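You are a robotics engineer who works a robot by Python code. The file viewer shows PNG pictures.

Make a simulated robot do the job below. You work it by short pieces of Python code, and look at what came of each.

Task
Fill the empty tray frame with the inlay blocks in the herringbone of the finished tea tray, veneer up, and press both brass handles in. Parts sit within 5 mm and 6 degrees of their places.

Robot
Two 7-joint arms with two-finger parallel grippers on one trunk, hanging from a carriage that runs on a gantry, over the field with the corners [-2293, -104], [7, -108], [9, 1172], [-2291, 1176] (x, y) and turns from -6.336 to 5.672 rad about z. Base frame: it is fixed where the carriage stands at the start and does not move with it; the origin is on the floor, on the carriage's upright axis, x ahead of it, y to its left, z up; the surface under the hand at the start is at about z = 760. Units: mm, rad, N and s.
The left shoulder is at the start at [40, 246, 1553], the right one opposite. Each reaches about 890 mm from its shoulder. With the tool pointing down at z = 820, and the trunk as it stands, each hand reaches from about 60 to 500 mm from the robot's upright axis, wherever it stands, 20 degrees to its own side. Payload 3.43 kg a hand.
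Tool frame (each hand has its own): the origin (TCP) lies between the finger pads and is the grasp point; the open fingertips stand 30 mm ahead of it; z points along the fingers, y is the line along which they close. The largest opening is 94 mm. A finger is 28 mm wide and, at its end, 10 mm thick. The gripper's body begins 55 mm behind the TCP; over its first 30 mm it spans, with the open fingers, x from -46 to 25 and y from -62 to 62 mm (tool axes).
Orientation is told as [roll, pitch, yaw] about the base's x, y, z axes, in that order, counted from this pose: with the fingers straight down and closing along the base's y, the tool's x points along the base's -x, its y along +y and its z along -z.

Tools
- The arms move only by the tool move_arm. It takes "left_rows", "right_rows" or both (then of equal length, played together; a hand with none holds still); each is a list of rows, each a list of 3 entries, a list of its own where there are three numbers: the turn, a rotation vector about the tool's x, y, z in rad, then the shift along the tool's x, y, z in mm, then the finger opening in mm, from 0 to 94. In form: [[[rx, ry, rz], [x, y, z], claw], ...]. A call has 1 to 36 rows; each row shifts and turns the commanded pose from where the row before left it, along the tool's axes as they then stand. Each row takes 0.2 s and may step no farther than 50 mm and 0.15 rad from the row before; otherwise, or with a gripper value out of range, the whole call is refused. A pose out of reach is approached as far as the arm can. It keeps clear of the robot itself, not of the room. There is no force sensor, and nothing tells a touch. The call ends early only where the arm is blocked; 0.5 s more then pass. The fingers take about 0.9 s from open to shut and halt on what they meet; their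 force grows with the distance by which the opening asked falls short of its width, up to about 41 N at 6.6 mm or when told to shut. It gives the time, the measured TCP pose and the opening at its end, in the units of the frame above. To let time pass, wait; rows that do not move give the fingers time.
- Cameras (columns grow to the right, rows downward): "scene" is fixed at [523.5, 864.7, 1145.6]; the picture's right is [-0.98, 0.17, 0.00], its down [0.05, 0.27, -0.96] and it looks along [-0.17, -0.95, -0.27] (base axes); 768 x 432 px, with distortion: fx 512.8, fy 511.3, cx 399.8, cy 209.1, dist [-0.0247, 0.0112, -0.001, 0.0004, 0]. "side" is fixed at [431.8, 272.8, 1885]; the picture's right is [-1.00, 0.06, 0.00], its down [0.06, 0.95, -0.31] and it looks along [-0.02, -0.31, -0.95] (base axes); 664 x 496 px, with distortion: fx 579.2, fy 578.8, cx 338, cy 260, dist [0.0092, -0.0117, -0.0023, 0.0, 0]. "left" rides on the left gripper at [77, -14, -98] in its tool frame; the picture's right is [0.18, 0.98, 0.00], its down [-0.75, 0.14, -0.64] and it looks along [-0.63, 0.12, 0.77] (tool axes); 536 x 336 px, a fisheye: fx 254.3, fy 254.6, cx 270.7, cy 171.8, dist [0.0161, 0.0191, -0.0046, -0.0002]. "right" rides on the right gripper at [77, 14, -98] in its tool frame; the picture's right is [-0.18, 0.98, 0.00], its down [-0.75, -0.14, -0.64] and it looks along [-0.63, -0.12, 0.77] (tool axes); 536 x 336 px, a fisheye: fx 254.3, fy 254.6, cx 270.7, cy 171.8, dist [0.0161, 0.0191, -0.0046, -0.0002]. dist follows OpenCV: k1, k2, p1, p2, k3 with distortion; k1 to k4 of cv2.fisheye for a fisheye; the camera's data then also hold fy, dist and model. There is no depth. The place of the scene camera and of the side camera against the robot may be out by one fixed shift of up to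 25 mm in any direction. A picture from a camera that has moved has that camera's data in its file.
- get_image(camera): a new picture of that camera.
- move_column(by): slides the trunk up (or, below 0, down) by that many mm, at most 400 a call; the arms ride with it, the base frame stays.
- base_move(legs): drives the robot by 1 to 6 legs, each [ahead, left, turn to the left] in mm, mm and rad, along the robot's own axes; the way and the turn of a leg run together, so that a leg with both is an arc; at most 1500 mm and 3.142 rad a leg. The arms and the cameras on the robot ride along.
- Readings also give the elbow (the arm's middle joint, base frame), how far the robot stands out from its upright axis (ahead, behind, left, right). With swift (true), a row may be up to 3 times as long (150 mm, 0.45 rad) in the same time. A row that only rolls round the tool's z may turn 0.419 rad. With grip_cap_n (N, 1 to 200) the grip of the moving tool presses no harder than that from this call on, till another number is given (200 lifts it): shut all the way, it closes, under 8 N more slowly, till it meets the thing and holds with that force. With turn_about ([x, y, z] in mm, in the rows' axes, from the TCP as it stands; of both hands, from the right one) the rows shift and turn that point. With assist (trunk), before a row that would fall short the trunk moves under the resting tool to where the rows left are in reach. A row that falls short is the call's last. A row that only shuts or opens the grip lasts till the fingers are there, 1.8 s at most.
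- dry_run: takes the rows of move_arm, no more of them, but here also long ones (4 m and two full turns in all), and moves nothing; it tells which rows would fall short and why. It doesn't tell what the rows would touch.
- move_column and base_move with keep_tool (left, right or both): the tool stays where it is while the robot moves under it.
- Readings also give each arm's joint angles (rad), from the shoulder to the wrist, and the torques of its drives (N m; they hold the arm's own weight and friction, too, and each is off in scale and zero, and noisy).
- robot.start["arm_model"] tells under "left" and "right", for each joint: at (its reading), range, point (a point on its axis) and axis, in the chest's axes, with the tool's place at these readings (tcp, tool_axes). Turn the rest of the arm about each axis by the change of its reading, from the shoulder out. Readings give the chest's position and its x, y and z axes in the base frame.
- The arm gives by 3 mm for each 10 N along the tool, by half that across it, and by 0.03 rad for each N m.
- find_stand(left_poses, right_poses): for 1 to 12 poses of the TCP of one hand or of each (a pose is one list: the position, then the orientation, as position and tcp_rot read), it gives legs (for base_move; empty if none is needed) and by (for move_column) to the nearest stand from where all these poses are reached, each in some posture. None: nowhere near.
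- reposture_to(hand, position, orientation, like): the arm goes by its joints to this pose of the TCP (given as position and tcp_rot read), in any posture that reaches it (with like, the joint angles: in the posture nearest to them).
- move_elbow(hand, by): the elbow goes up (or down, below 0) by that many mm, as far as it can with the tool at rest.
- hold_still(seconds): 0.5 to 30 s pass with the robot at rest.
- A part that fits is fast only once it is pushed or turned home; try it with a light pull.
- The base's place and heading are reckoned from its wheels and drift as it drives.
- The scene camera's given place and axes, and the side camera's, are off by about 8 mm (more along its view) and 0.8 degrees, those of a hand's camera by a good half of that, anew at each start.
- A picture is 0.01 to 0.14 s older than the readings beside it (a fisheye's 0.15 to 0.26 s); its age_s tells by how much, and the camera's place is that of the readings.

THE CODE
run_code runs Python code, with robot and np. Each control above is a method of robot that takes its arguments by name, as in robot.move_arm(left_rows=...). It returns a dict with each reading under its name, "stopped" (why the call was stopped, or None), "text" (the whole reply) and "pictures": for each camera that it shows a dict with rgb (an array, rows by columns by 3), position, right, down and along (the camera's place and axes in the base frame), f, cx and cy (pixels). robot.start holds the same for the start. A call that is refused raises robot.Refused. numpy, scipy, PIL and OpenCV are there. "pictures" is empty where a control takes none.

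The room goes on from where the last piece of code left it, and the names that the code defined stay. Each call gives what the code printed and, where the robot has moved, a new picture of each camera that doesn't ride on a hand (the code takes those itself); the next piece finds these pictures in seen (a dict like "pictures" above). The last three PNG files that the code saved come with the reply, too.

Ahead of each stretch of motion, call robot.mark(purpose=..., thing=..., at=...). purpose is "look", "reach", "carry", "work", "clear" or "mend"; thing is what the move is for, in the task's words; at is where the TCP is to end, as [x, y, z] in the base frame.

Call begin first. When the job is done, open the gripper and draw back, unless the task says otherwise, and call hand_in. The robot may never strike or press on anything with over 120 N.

Request:
begin()

```text
The code runs in /workdir/runs/start0.
t: 0.0
left_position: [541.7, 143.9, 1105.1]
left_tcp_rot: [0.0, -0.001, 0.001]
left_gripper_width: 94.0
left_joint angles: [0.367, -0.07, -0.197, 1.408, 0.033, -1.782, 0.176]
left_joint torques: [16.23, -3.08, 0.23, 9.43, -0.02, -0.08, 0.1]
left_elbow: [190.3, 216.7, 1249.2]
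right_position: [519.1, -232.3, 1051.5]
right_tcp_rot: [0.0, 0.0, -0.001]
right_gripper_width: 93.9
right_joint angles: [0.26, -0.005, -0.028, 1.419, 0.019, -1.677, 0.01]
right_joint torques: [14.71, 0.26, -0.23, 8.6, 0.18, 0.27, -0.3]
right_elbow: [159.1, -241.8, 1236.6]
trunk travel left (down, up): [-706.0, 75.0]
robot x, y, heading: [1.5, -2.1, 0.005]
stands out: [588.0, 94.0, 307.0, 304.0]
chest position: [0.1, 0.9, 1552.9]
chest axes: [[1.0, 0.0, 0.0], [0.0, 1.0, 0.0], [0.0, 0.0, 1.0]]
at 0 s; pictures: scene, side
```

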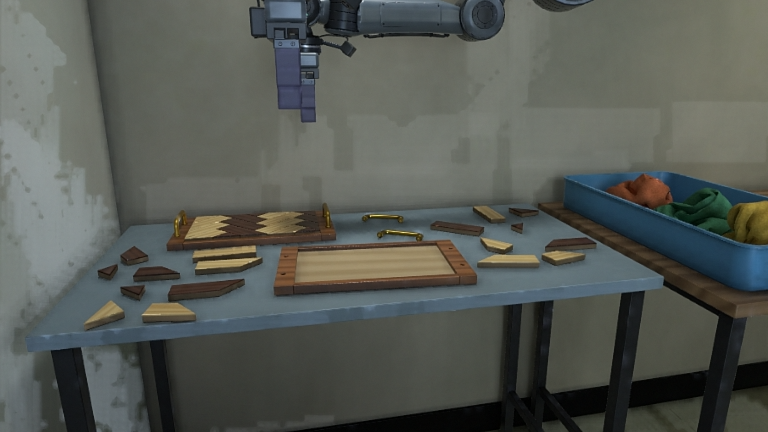

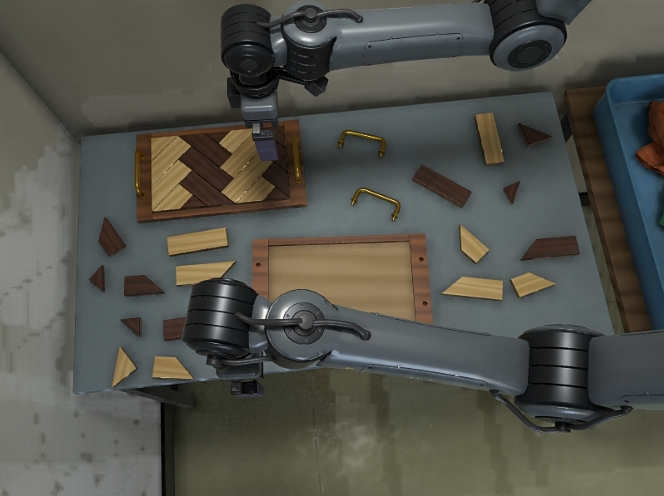

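```python
import numpy as np, cv2, os, json
from PIL import Image
print(robot.start.keys())
print({k:v for k,v in robot.start.items() if k not in('pictures','text')})
for k,p in robot.start['pictures'].items():
    print(k,{a:b for a,b in p.items() if a!='rgb'})
ims={}
for c in ['scene','side','left','right']:
    r=robot.get_image(camera=c)
    p=r['pictures'][c]; ims[c]=p
    print(c,{a:b for a,b in p.items() if a!='rgb'})
def save(p,name,s=2,box=None):
    a=p['rgb'] if isinstance(p,dict) else p
    if box: a=a[box[1]:box[3],box[0]:box[2]]
    Image.fromarray(cv2.resize(np.ascontiguousarray(a),None,fx=s,fy=s,interpolation=cv2.INTER_CUBIC)).save(name)
save(ims['side'],'side.png',3,(60,80,630,410))
save(ims['left'],'left.png',2.5)
save(ims['right'],'right.png',2.5)
print(os.getcwd())
```

```text
dict_keys(['stopped', 'text', 't', 'left_position', 'left_tcp_rot', 'left_gripper_width', 'left_joint angles', 'left_joint torques', 'left_elbow', 'right_position', 'right_tcp_rot', 'right_gripper_width', 'right_joint angles', 'right_joint torques', 'right_elbow', 'trunk travel left (down, up)', 'robot x, y, heading', 'stands out', 'chest position', 'chest axes', 'pictures', 'arm_model'])
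{'stopped': None, 't': 0.0, 'left_position': [541.7, 143.9, 1105.1], 'left_tcp_rot': [0.0, -0.001, 0.001], 'left_gripper_width': 94.0, 'left_joint angles': [0.367, -0.07, -0.197, 1.408, 0.033, -1.782, 0.176], 'left_joint torques': [16.23, -3.08, 0.23, 9.43, -0.02, -0.08, 0.1], 'left_elbow': [190.3, 216.7, 1249.2], 'right_position': [519.1, -232.3, 1051.5], 'right_tcp_rot': [0.0, 0.0, -0.001], 'right_gripper_width': 93.9, 'right_joint angles': [0.26, -0.005, -0.028, 1.419, 0.019, -1.677, 0.01], 'right_joint torques': [14.71, 0.26, -0.23, 8.6, 0.18, 0.27, -0.3], 'right_elbow': [159.1, -241.8, 1236.6], 'trunk travel left (down, up)': [-706.0, 75.0], 'robot x, y, heading': [1.5, -2.1, 0.005], 'stands out': [588.0, 94.0, 307.0, 304.0], 'chest position': [0.1, 0.9, 1552.9], 'chest axes': [[1.0, 0.0, 0.0], [0.0, 1.0, 0.0], [0.0, 0.0, 1.0]], 'arm_model': {'left': {'at': [0.36739, -0.06912, -0.19687, 1.40883, 0.03334, -1.78233, 0.17575], 'range': [[-1.15192, 2.96706], [-0.40143, 2.56563], [-2.56563, 2.56563], [0.03491, 2.51327], [-1.46608, 1.46608], [-2.00713, 2.00713], [-3.00197, 3.00197]], 'point': [[40.0, 173.2, 0.0], [40.0, 246.2, 0.0], [76.4, 239.2, -94.6], [189.9, 216.7, -304.0], [467.0, 157.8, -275.2], [542.2, 144.5, -258.8], [542.2, 144.5, -313.8]], 'axis': [[0.0, -1.0, 0.0], [0.9333, 0.0, 0.3591], [-0.3583, 0.0691, 0.9311], [-0.207, -0.9783, -0.007], [-0.2068, 0.0367, 0.9777], [-0.1749, -0.9846, 0.0], [0.0, 0.0, 1.0]], 'slides': [False, False, False, False, False, False, False], 'tcp': [542.2, 144.5, -448.8], 'tool_axes': [[-1.0, 0.0001, 0.0], [0.0001, 1.0, 0.0], [0.0, 0.0, -1.0]]}, 'right': {'at': [0.2597, -0.00593, -0.02845, 1.41825, 0.01885, -1.67813, 0.01047], 'range': [[-1.15192, 2.96706], [-0.40143, 2.56563], [-2.56563, 2.56563], [0.03491, 2.51327], [-1.46608, 1.46608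], [-2.00713, 2.00713], [-3.00197, 3.00197]], 'point': [[40.0, -173.2, 0.0], [40.0, -246.2, 0.0], [66.1, -245.6, -98.2], [157.2, -243.3, -319.4], [441.8, -235.0, -320.2], [519.6, -234.2, -311.8], [519.6, -234.2, -366.8]], 'axis': [[0.0, -1.0, 0.0], [-0.9665, 0.0, -0.2568], [0.2568, 0.006, -0.9664], [0.029, -0.9996, 0.0015], [0.107, 0.0016, -0.9943], [0.0103, -0.9999, -0.0005], [-0.0001, 0.0005, -1.0]], 'slides': [False, False, False, False, False, False, False], 'tcp': [519.5, -234.1, -501.8], 'tool_axes': [[-1.0, 0.0001, 0.0001], [0.0001, 1.0, 0.0005], [-0.0001, 0.0005, -1.0]]}}}
scene {'position': array([ 523.5,  864.7, 1145.6]), 'right': array([-0.985 ,  0.1724,  0.    ]), 'down': array([ 0.0471,  0.269 , -0.962 ]), 'along': array([-0.1658, -0.9476, -0.273 ]), 'f': 512.8, 'cx': 399.8, 'cy': 209.1, 'fy': 511.3, 'dist': array([-0.0247,  0.0112, -0.001 ,  0.0004,  0.    ]), 'model': 'radial', 'age_s': 0.094}
right {'position': array([ 441.9, -219.2, 1150.4]), 'right': array([0.1846, 0.9828, 0.0022]), 'down': array([ 0.7526, -0.1428,  0.6428]), 'along': array([ 0.632 , -0.117 , -0.7661]), 'f': 254.3, 'cx': 270.7, 'cy': 171.8, 'fy': 254.6, 'dist': array([ 0.0161,  0.0191, -0.0046, -0.0002]), 'model': 'fisheye', 'age_s': 0.235}
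left {'position': array([ 465.8,  128.8, 1201.5]), 'right': array([-0.1844,  0.9828, -0.0014]), 'down': array([0.7535, 0.1423, 0.6419]), 'along': array([ 0.6311,  0.1174, -0.7668]), 'f': 254.3, 'cx': 270.7, 'cy': 171.8, 'fy': 254.6, 'dist': array([ 0.0161,  0.0191, -0.0046, -0.0002]), 'model': 'fisheye', 'age_s': 0.237}
side {'position': array([ 431.8,  272.8, 1885. ]), 'right': array([-0.9982,  0.0601,  0.    ]), 'down': array([ 0.0571,  0.9476, -0.3144]), 'along': array([-0.0189, -0.3138, -0.9493]), 'f': 579.2, 'cx': 338.0, 'cy': 260.0, 'fy': 578.8, 'dist': array([ 0.0092, -0.0117, -0.0023,  0.    ,  0.    ]), 'model': 'radial', 'age_s': 0.097}
scene {'position': array([ 523.5,  864.7, 1145.6]), 'right': array([-0.985 ,  0.1724,  0.    ]), 'down': array([ 0.0471,  0.269 , -0.962 ]), 'along': array([-0.1658, -0.9476, -0.273 ]), 'f': 512.8, 'cx': 399.8, 'cy': 209.1, 'fy': 511.3, 'dist': array([-0.0247,  0.0112, -0.001 ,  0.0004,  0.    ]), 'model': 'radial', 'age_s': 0.094}
side {'position': array([ 431.8,  272.8, 1885. ]), 'right': array([-0.9982,  0.0601,  0.    ]), 'down': array([ 0.0571,  0.9476, -0.3144]), 'along': array([-0.0189, -0.3138, -0.9493]), 'f': 579.2, 'cx': 338.0, 'cy': 260.0, 'fy': 578.8, 'dist': array([ 0.0092, -0.0117, -0.0023,  0.    ,  0.    ]), 'model': 'radial', 'age_s': 0.097}
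left {'position': array([ 465.8,  128.8, 1201.5]), 'right': array([-0.1844,  0.9828, -0.0014]), 'down': array([0.7535, 0.1423, 0.6419]), 'along': array([ 0.6311,  0.1174, -0.7668]), 'f': 254.3, 'cx': 270.7, 'cy': 171.8, 'fy': 254.6, 'dist': array([ 0.0161,  0.0191, -0.0046, -0.0002]), 'model': 'fisheye', 'age_s': 0.237}
right {'position': array([ 441.9, -219.2, 1150.4]), 'right': array([0.1846, 0.9828, 0.0022]), 'down': array([ 0.7526, -0.1428,  0.6428]), 'along': array([ 0.632 , -0.117 , -0.7661]), 'f': 254.3, 'cx': 270.7, 'cy': 171.8, 'fy': 254.6, 'dist': array([ 0.0161,  0.0191, -0.0046, -0.0002]), 'model': 'fisheye', 'age_s': 0.235}
/workdir/runs/start0
at 0 s; pictures: side.png, left.png, right.png
```

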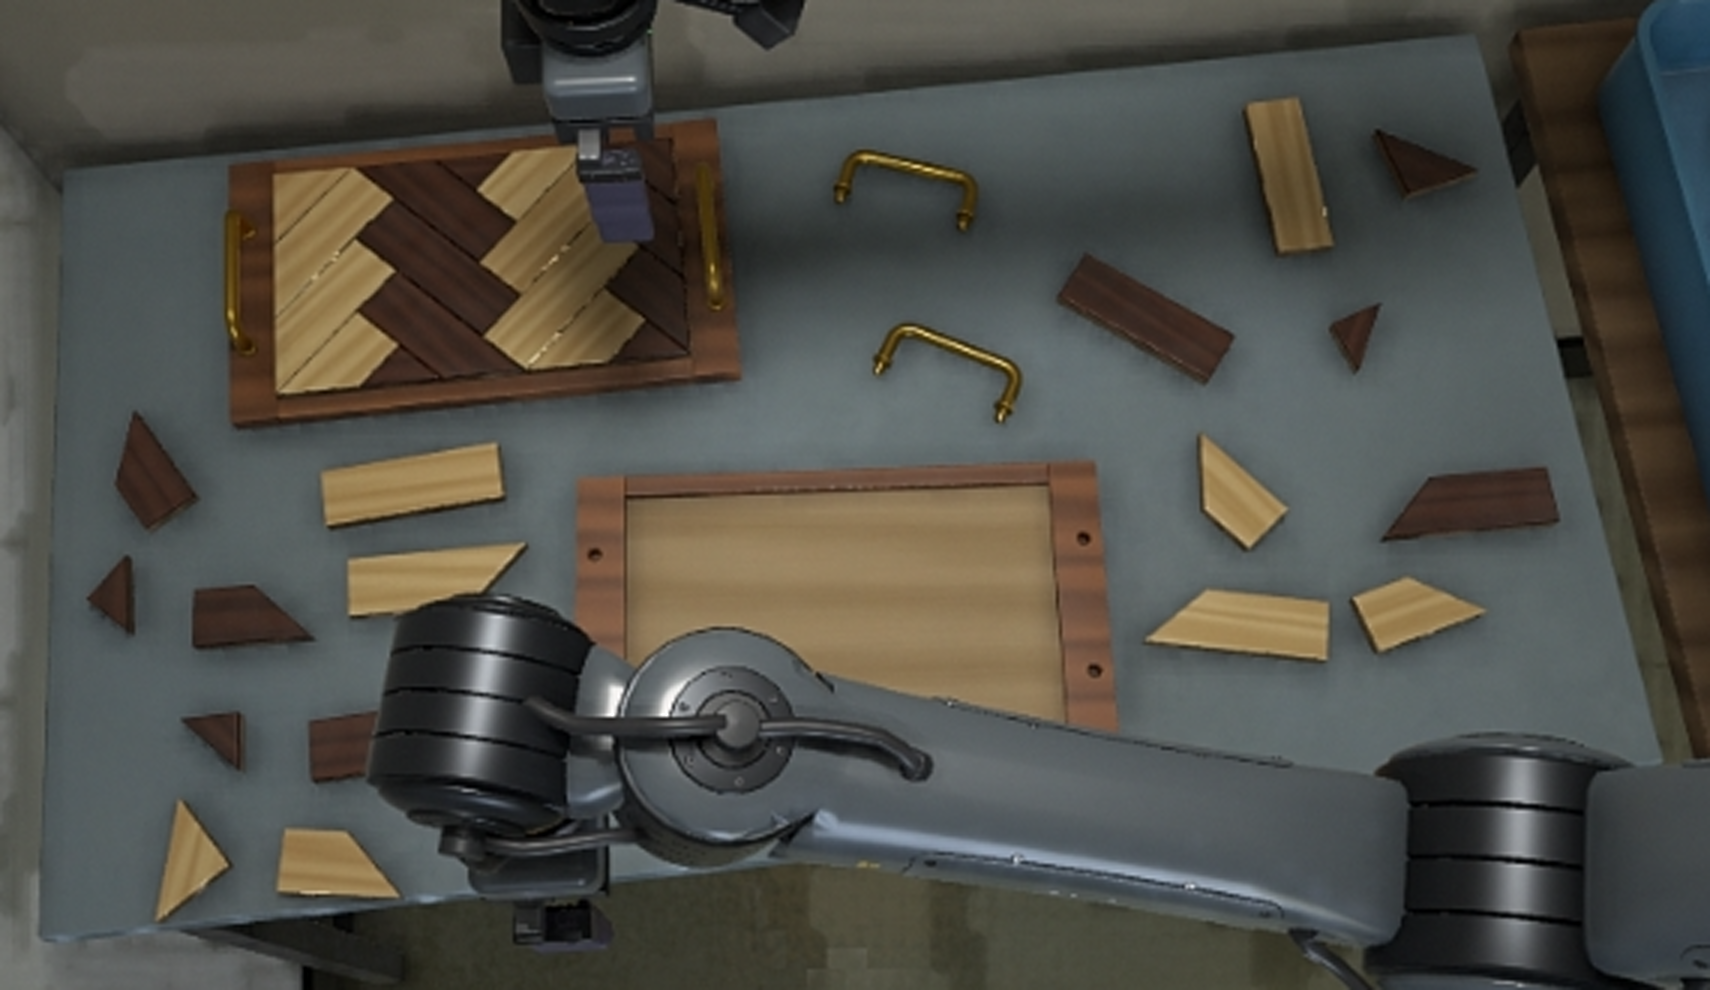

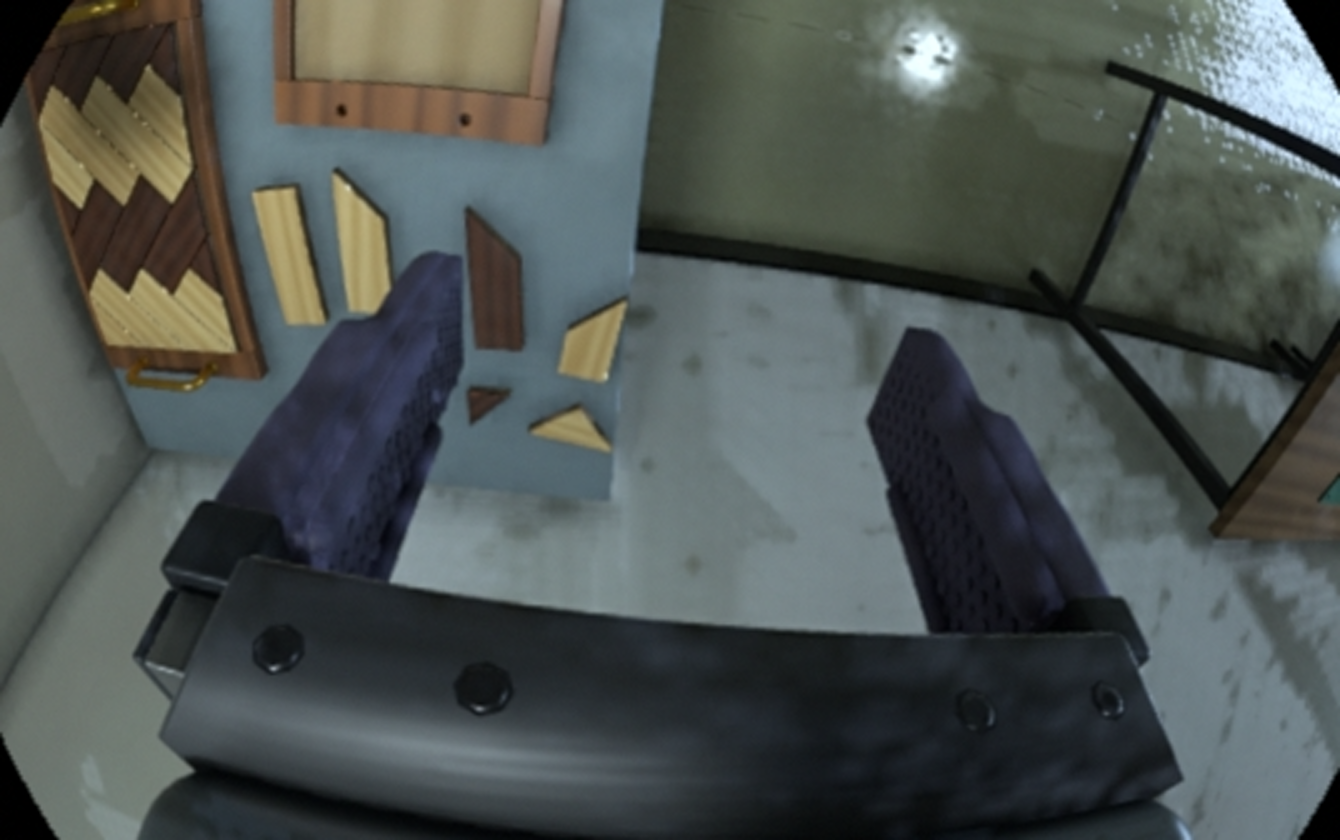

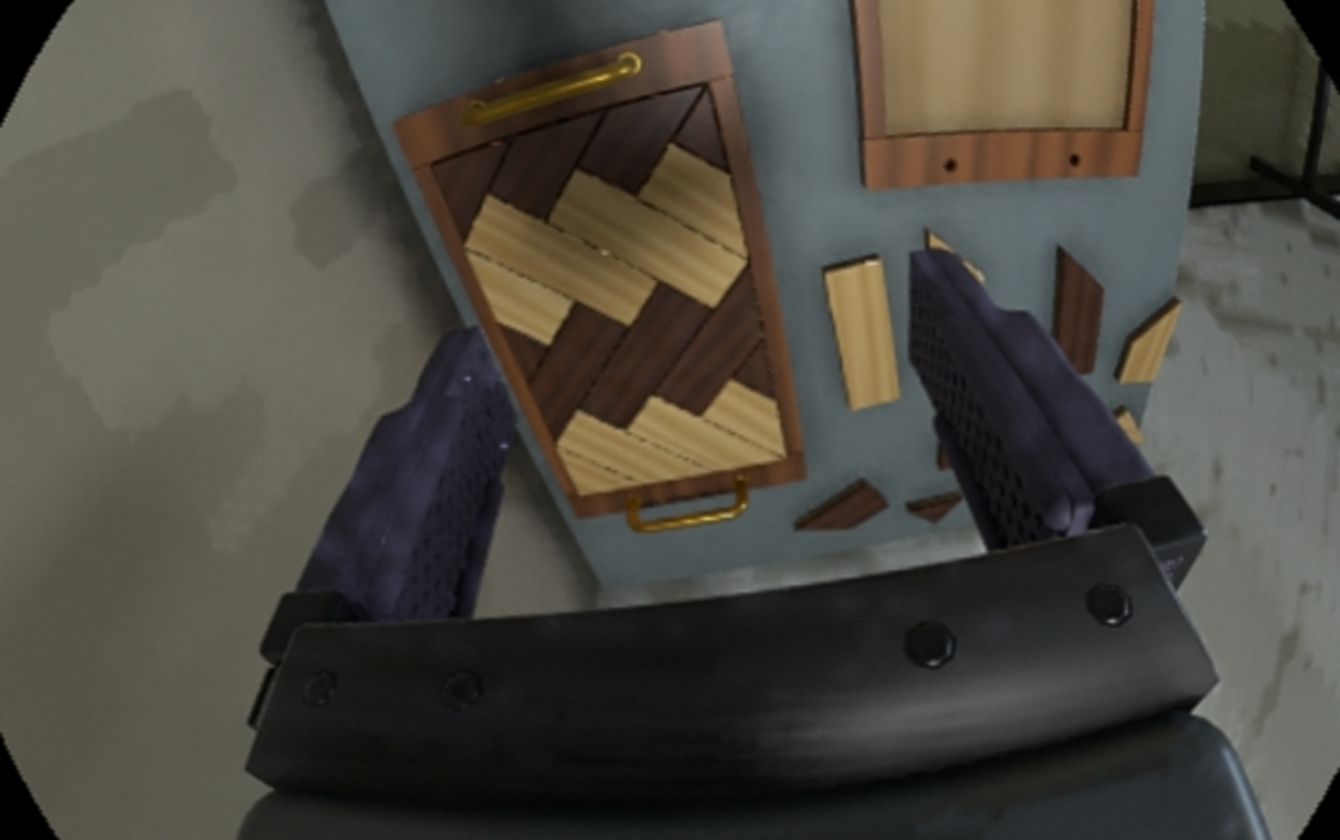

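```python
def proj(p,P):
    P=np.asarray(P,float); sh=P.shape[:-1]; P=P.reshape(-1,3)-p['position']
    x=P@p['right']; y=P@p['down']; z=P@p['along']
    d=p['dist']
    if p['model']=='fisheye':
        r=np.hypot(x,y)+1e-12; th=np.arctan2(r,z)
        td=th*(1+d[0]*th**2+d[1]*th**4+d[2]*th**6+d[3]*th**8)
        u=td*x/r; v=td*y/r
    else:
        a=x/z;b=y/z;r2=a*a+b*b
        k=1+d[0]*r2+d[1]*r2**2+d[4]*r2**3
        u=a*k+2*d[2]*a*b+d[3]*(r2+2*a*a); v=b*k+d[2]*(r2+2*b*b)+2*d[3]*a*b
    return np.stack([p['f']*u+p['cx'],p['fy']*v+p['cy']],-1).reshape(sh+(2,))
def ray(p,uv):
    uv=np.asarray(uv,float).reshape(-1,2)
    u=(uv[:,0]-p['cx'])/p['f']; v=(uv[:,1]-p['cy'])/p['fy']; d=p['dist']
    if p['model']=='fisheye':
        td=np.hypot(u,v)+1e-12; th=td.copy()
        for i in range(20): th=td/(1+d[0]*th**2+d[1]*th**4+d[2]*th**6+d[3]*th**8)
        c=np.stack([np.sin(th)*u/td,np.sin(th)*v/td,np.cos(th)],-1)
    else:
        a,b=u.copy(),v.copy()
        for i in range(20):
            r2=a*a+b*b;k=1+d[0]*r2+d[1]*r2**2+d[4]*r2**3
            a,b=(u-2*d[2]*a*b-d[3]*(r2+2*a*a))/k,(v-d[2]*(r2+2*b*b)-2*d[3]*a*b)/k
        c=np.stack([a,b,np.ones_like(a)],-1); c/=np.linalg.norm(c,axis=1)[:,None]
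    return c@np.array([p['right'],p['down'],p['along']])
def onz(p,uv,z):
    r=ray(p,uv); t=(z-p['position'][2])/r[:,2]
    return p['position']+r*t[:,None]
def ortho(p,x0,x1,y0,y1,z,s=2,grid=50,gamma=1.0):
    # picture: columns = +x, rows = -y (seen from above)
    xs=x0+(np.arange(int((x1-x0)*s))+.5)/s; ys=y1-(np.arange(int((y1-y0)*s))+.5)/s
    X,Y=np.meshgrid(xs,ys); uv=proj(p,np.stack([X,Y,np.full_like(X,z)],-1)).astype(np.float32)
    o=cv2.remap(p['rgb'],uv[...,0],uv[...,1],cv2.INTER_CUBIC)
    if gamma!=1: o=(255*(o/255.)**gamma).astype(np.uint8)
    if grid:
        for x in np.arange(np.ceil(x0/grid)*grid,x1,grid):
            c=int((x-x0)*s); cv2.line(o,(c,0),(c,8),(255,255,255),1); cv2.putText(o,str(int(x)),(c+2,20),0,0.42,(255,255,0),1)
            for y in np.arange(np.ceil(y0/grid)*grid,y1,grid):
                r=int((y1-y)*s); cv2.drawMarker(o,(c,r),(0,255,255),cv2.MARKER_CROSS,5,1)
        for y in np.arange(np.ceil(y0/grid)*grid,y1,grid):
            r=int((y1-y)*s); cv2.putText(o,str(int(y)),(2,r-2),0,0.42,(255,255,0),1)
    return o
def sv(a,n): Image.fromarray(a).save(n)
sv(ortho(ims['side'],-120,950,-460,170,772,1.6,gamma=.8),'a.png')
sv(ortho(ims['right'],400,950,-460,170,772,2,gamma=.8),'b.png')
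sv(ortho(ims['left'],400,950,-460,170,772,2,gamma=.8),'c.png')
```

```text
at 0 s; pictures: a.png, b.png, c.png
```

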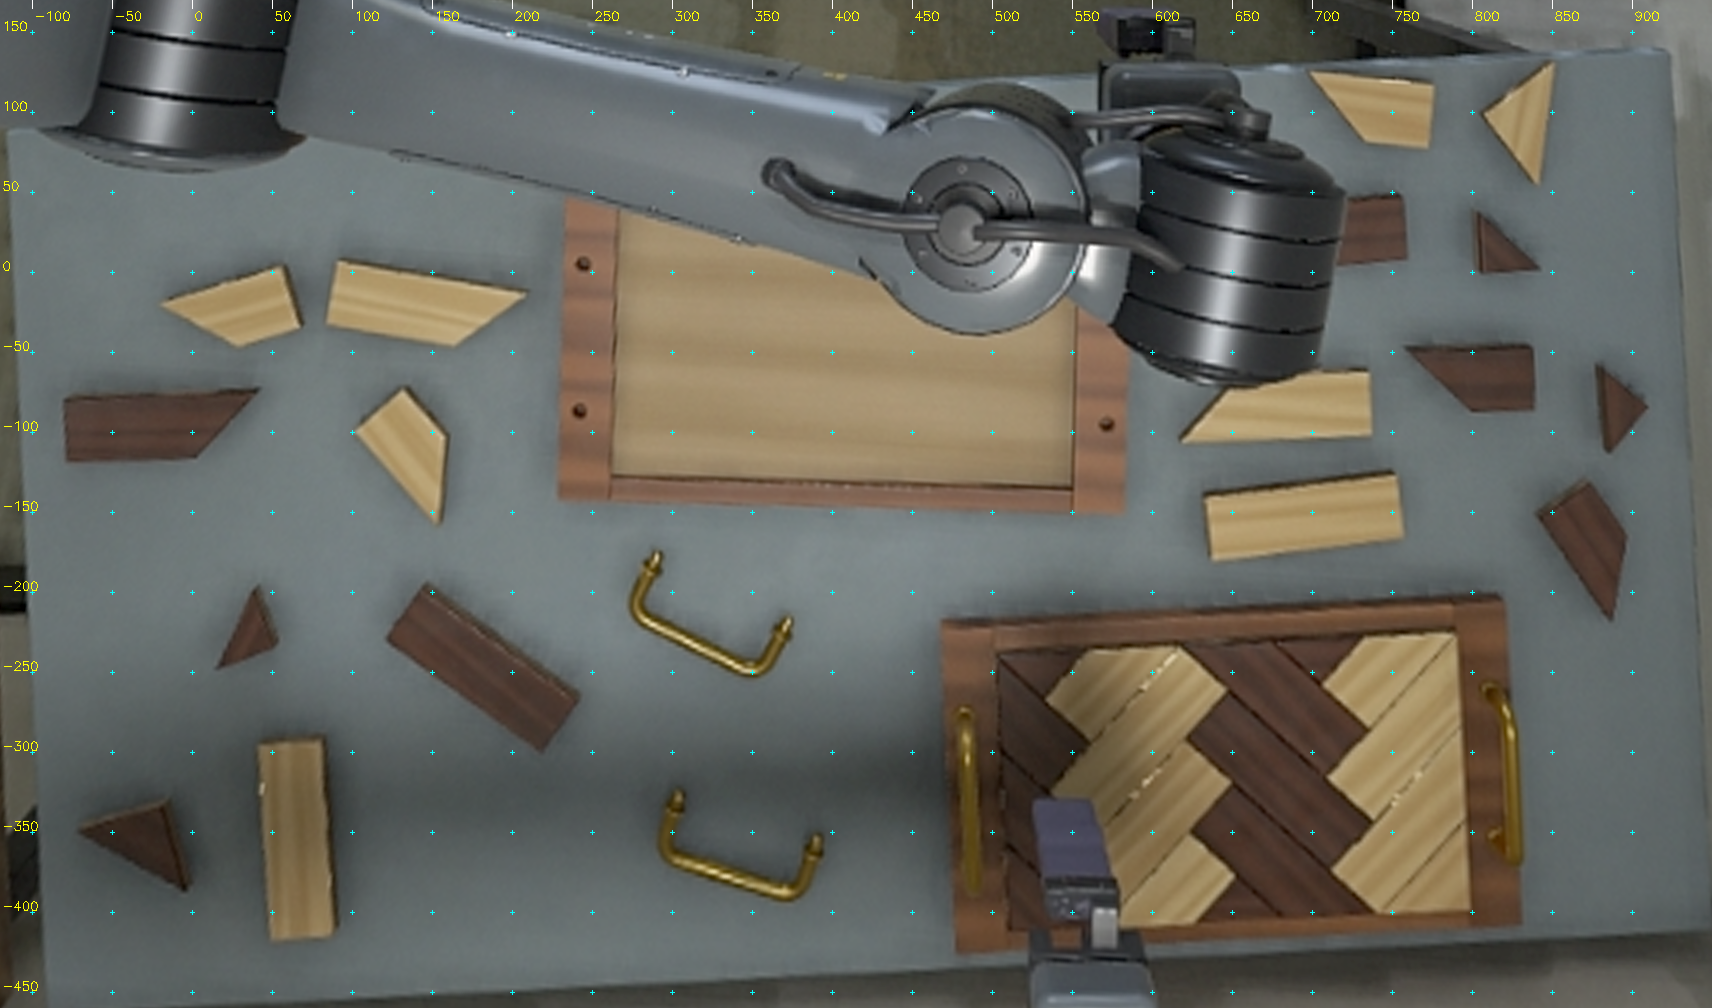

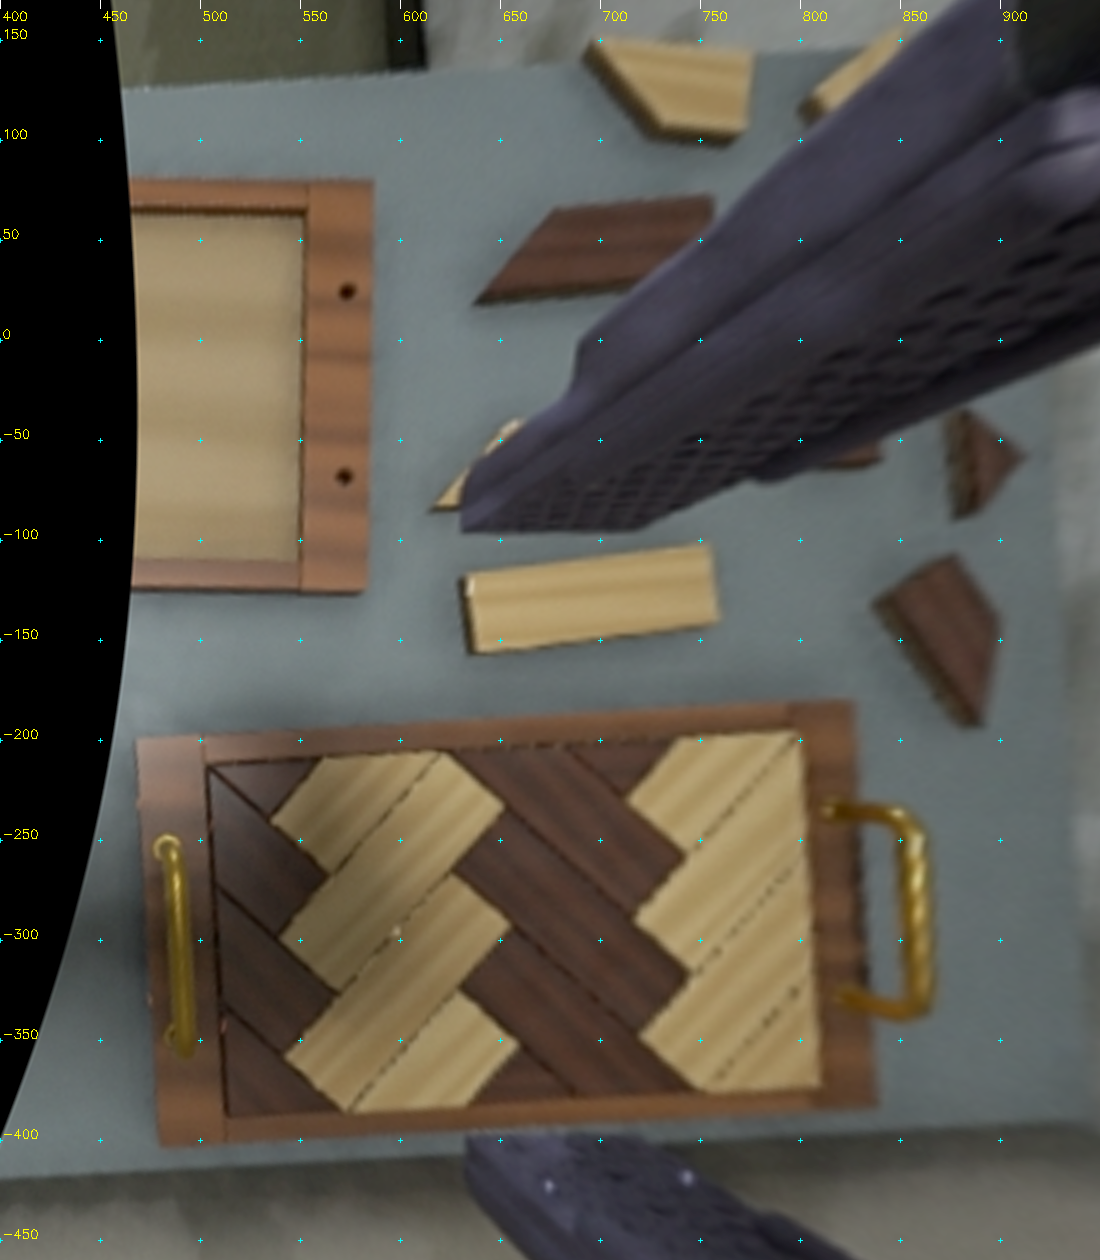

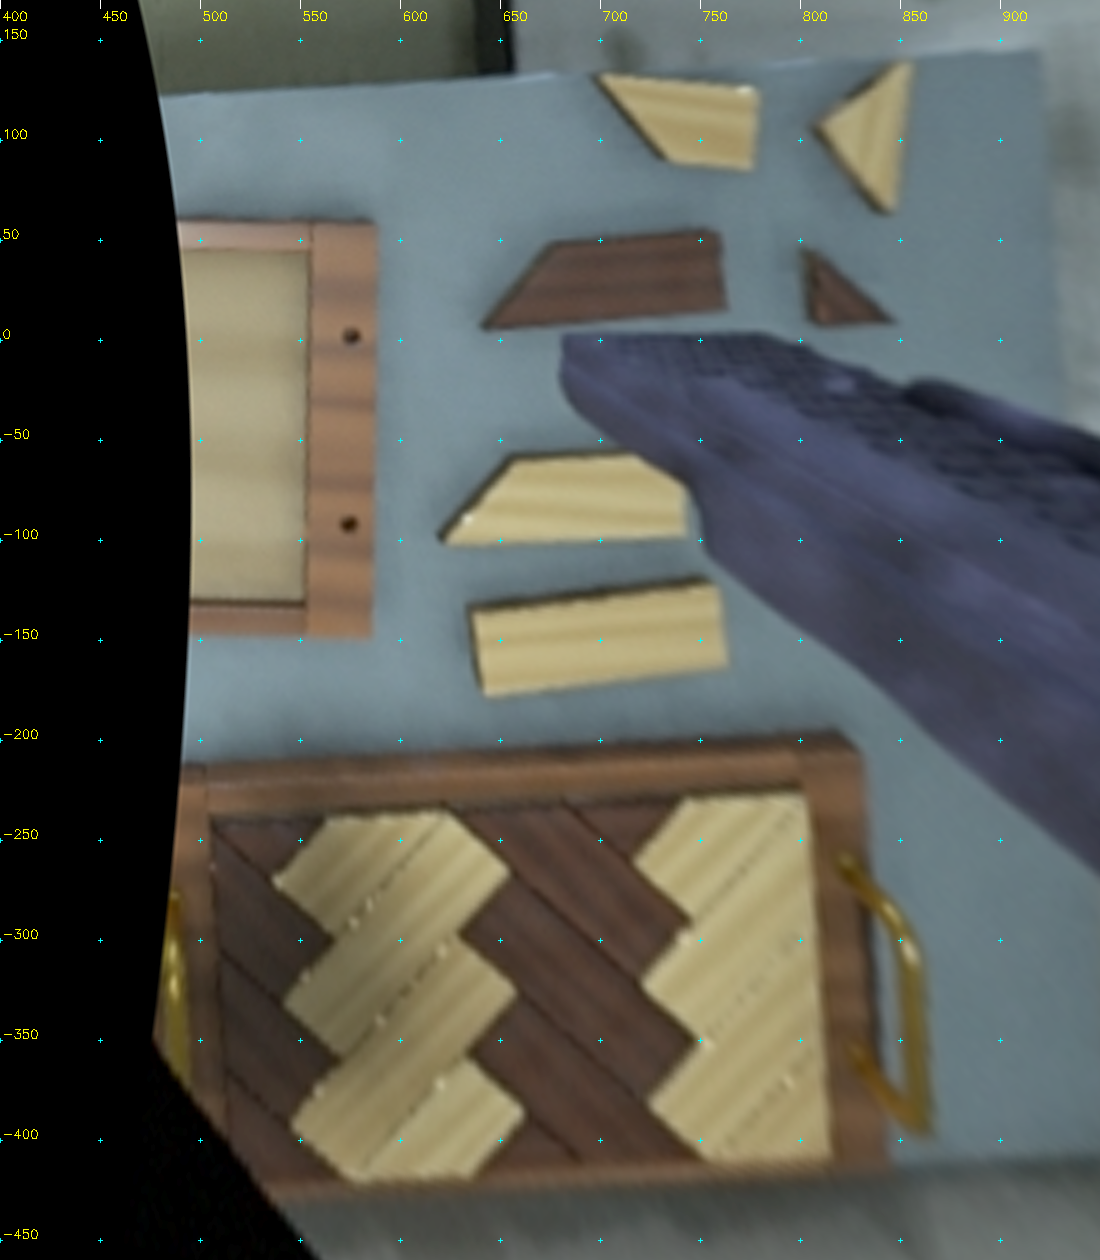

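```python
def stack(c,n=8):
    L=[robot.get_image(camera=c)['pictures'][c] for i in range(n)]
    p=dict(L[-1]); p['rgb']=np.round(np.mean([l['rgb'].astype(float) for l in L],0)).astype(np.uint8); 
    print(c,np.std([l['rgb'].astype(float) for l in L],0).mean())
    return p
S0={c:stack(c,6) for c in ['scene','side','left','right']}
def g(a,gm=.75): return (255*(a/255.)**gm).astype(np.uint8)
save(g(S0['scene']['rgb']),'a.png',6,(70,190,350,345))
save(g(S0['scene']['rgb']),'b.png',5,(265,190,610,305))
save(g(S0['side']['rgb']),'c.png',10,(325,115,440,280))
```

```text
scene 0.670609243785821
side 0.6631313774629207
left 3.929534793686699
right 3.6129152766725583
at 0 s; pictures: a.png, b.png, c.png
```

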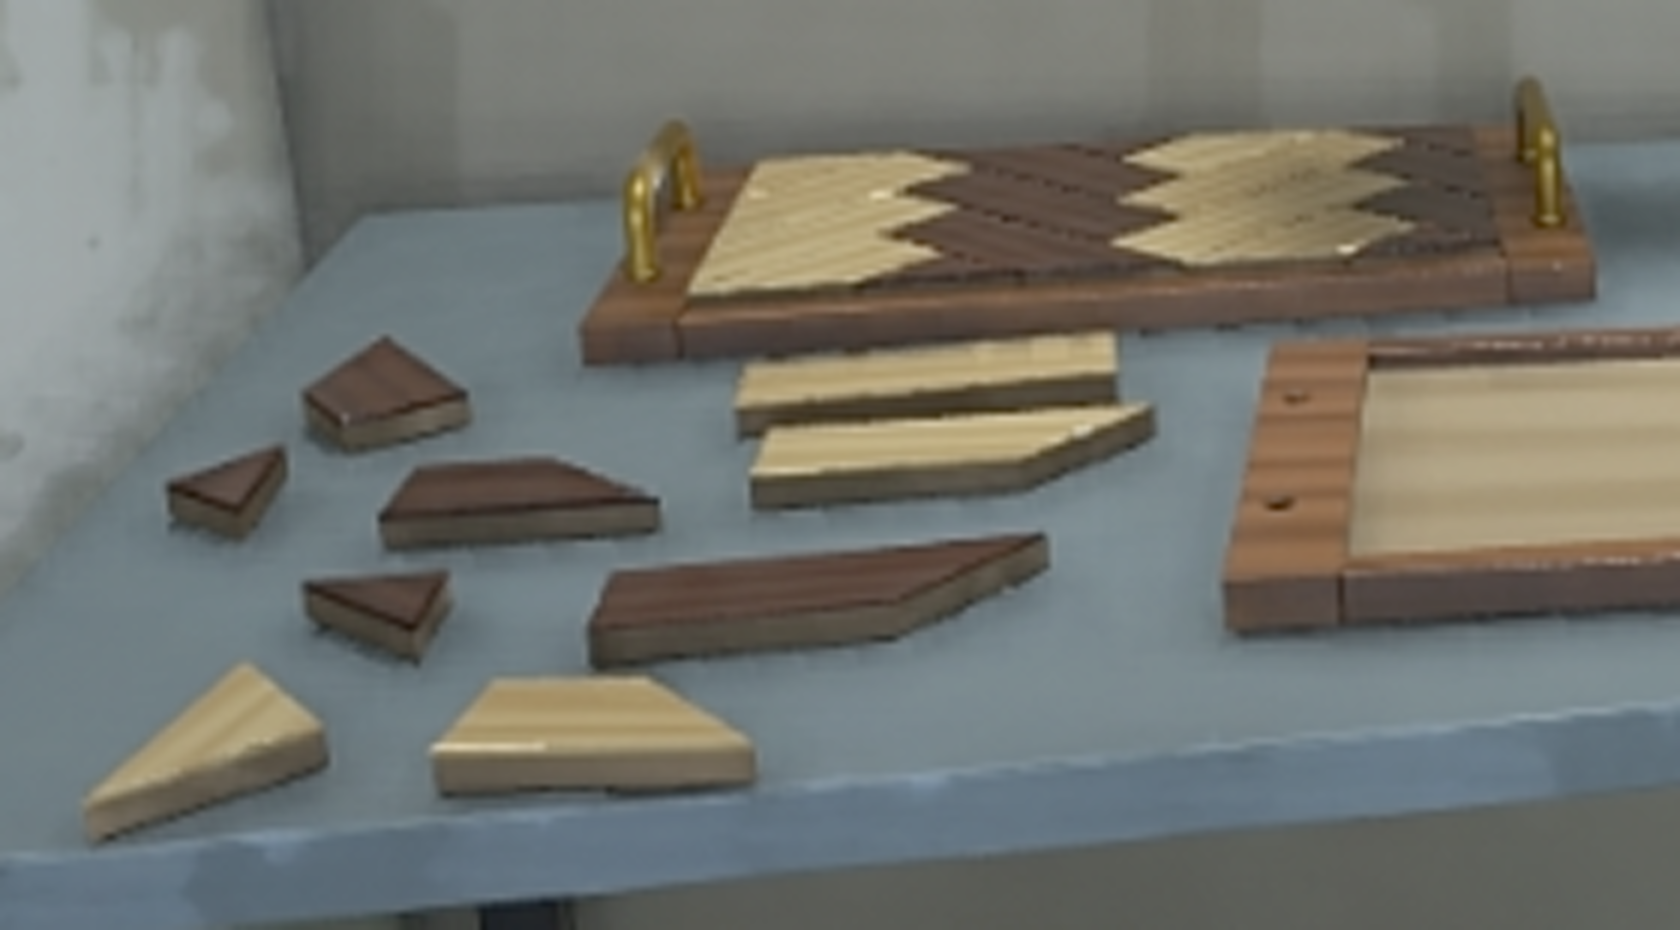

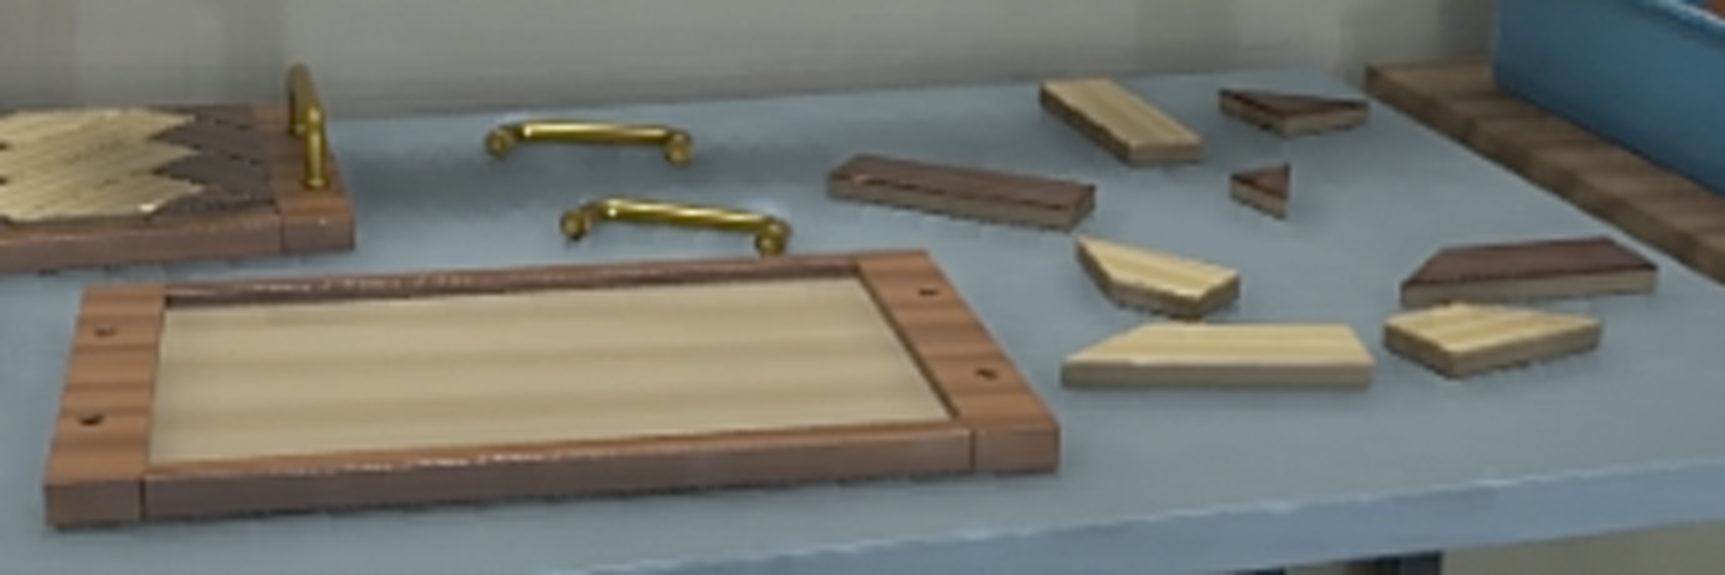

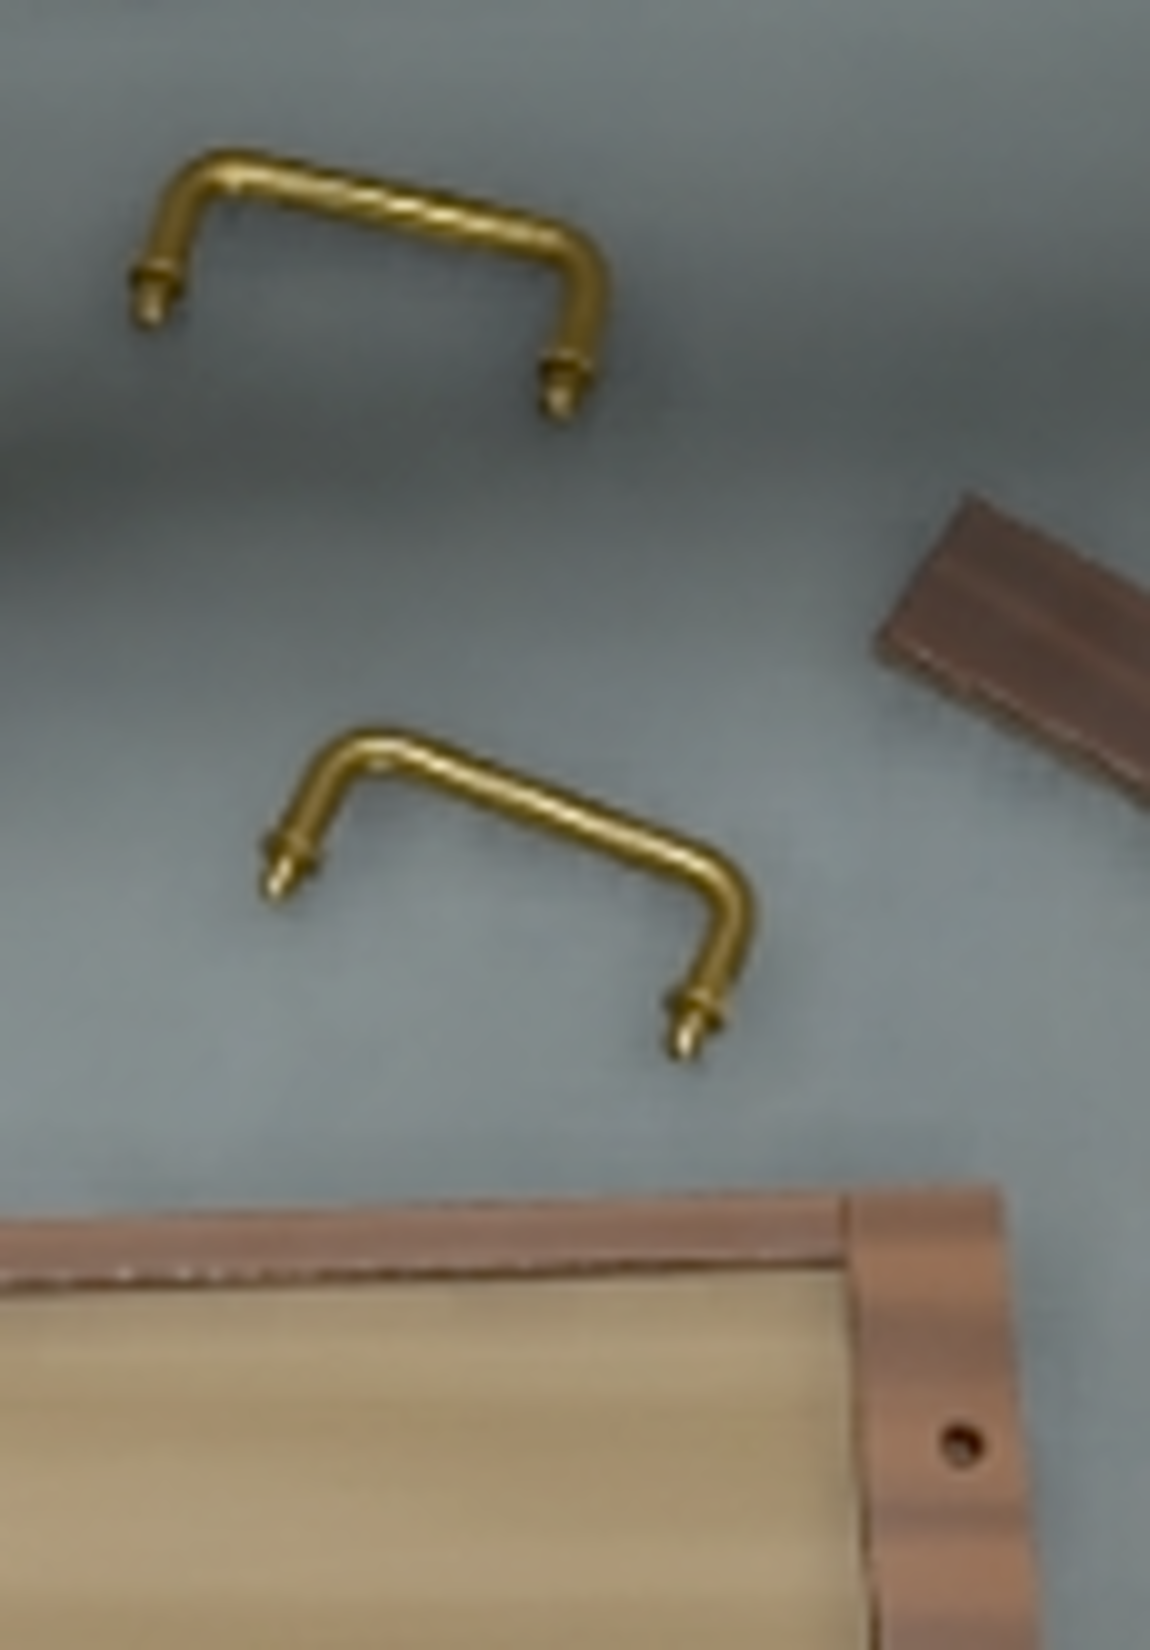

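```python
from scipy.spatial.transform import Rotation as Ro
from scipy.optimize import least_squares
AM=robot.start['arm_model']
R0=np.diag([-1.,1,-1])
def rpy2R(r): return Ro.from_euler('xyz',r).as_matrix()@R0
def R2rpy(R): return Ro.from_matrix(R@R0).as_euler('xyz')
def Rz(a): c,s=np.cos(a),np.sin(a); return np.array([[c,-s,0],[s,c,0],[0,0,1.]])
def rv(v): return cv2.Rodrigues(np.asarray(v,float).reshape(3,1))[0]
def lg(R): return Ro.from_matrix(R).as_rotvec()
_M={h:dict(at=np.array(AM[h]['at']),rg=np.array(AM[h]['range']),pt=np.array(AM[h]['point']),ax=np.array([np.array(a)/np.linalg.norm(a) for a in AM[h]['axis']]),tcp=np.array(AM[h]['tcp']),R=np.array(AM[h]['tool_axes']).T) for h in AM}
def fk(h,q):
    m=_M[h]; R=np.eye(3); t=np.zeros(3); pts=[];axs=[]
    for i in range(7):
        pts.append(R@m['pt'][i]+t); axs.append(R@m['ax'][i])
        Ri=rv(m['ax'][i]*(q[i]-m['at'][i])); t=t+R@(m['pt'][i]-Ri@m['pt'][i]); R=R@Ri
    return R@m['tcp']+t,R@m['R'],np.array(pts),np.array(axs)
def ik(h,p,R,q0,it=60,mar=.08):
    m=_M[h]; q=np.array(q0,float); lo=m['rg'][:,0]+mar; hi=m['rg'][:,1]-mar; lo=lo.copy(); lo[3]=.3
    for i in range(it):
        pp,RR,pts,axs=fk(h,q); e=np.r_[p-pp,300*lg(R@RR.T)]
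        if np.linalg.norm(e)<.3: break
        J=np.vstack([np.cross(axs,pp-pts).T,300*axs.T])
        w=np.ones(7)
        for k in range(2):
            Jw=J*w; dq=w*(Jw.T@np.linalg.solve(Jw@Jw.T+400*np.eye(6),e))
            bad=((q<=lo+1e-6)&(dq<0))|((q>=hi-1e-6)&(dq>0))
            if not bad.any(): break
            w[bad]=0
        dq*=min(1,.4/(np.abs(dq).max()+1e-9)); q=np.clip(q+dq,lo,hi)
    return q,np.linalg.norm(e)
for h in AM:
    p,R,pts,axs=fk(h,np.array([0,0,0,0,0,0,0.])); print(h,p.round(),R.round(2)); print(pts.round()); print(axs.round(2))
far=[(745,100),(835,95),(710,28),(818,15),(805,-65),(890,-85),(690,-83),(695,-153),(870,-170)]
near=[(25,-20),(140,-20),(-30,-95),(135,-110),(38,-225),(180,-245),(-30,-355),(65,-355)]
for pts_ in (far,near):
  print(robot.find_stand(left_poses=[[x,y,800,0,0,0] for x,y in pts_]+[[290,20,810,0,0,0],[530,-110,810,0,0,0]])['text'])
print(robot.find_stand(right_poses=[[x,y,800,0,0,0] for x,y in near]+[[290,20,810,0,0,0],[530,-110,810,0,0,0]])['text'])
print(robot.find_stand(left_poses=[[x,y,800,0,0,0] for x,y in [(835,95),(890,-85),(870,-170),(-30,-95),(-30,-355),(25,-20),(140,-20),(290,20),(530,-110),(290,-110)]])['text'])
```

```text
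left [  40.  246. -890.] [[-1.  0. -0.]
 [ 0.  1.  0.]
 [ 0.  0. -1.]]
[[  40.  173.    0.]
 [  40.  246.    0.]
 [  40.  246. -102.]
 [  71.  246. -339.]
 [  40.  246. -622.]
 [  40.  246. -700.]
 [  40.  246. -755.]]
[[ 0. -1.  0.]
 [ 1.  0. -0.]
 [ 0.  0.  1.]
 [-0. -1.  0.]
 [ 1. -0. -0.]
 [-0. -1. -0.]
 [ 0. -0.  1.]]
right [  40. -246. -890.] [[-1. -0.  0.]
 [-0.  1.  0.]
 [-0.  0. -1.]]
[[  40. -173.    0.]
 [  40. -246.    0.]
 [  40. -246. -102.]
 [  71. -246. -339.]
 [  40. -246. -622.]
 [  40. -246. -700.]
 [  40. -246. -755.]]
[[ 0. -1.  0.]
 [-1.  0. -0.]
 [ 0.  0. -1.]
 [-0. -1. -0.]
 [-1.  0.  0.]
 [-0. -1. -0.]
 [ 0.  0. -1.]]
legs: None
by: None
legs: [[-75.0, -75.0, 0.0], [0.0, 0.0, -1.047]]
by: -200.0
legs: [[0.0, 0.0, 0.262]]
by: -200.0
legs: None
by: None
at 0 s; pictures: scene, side
```

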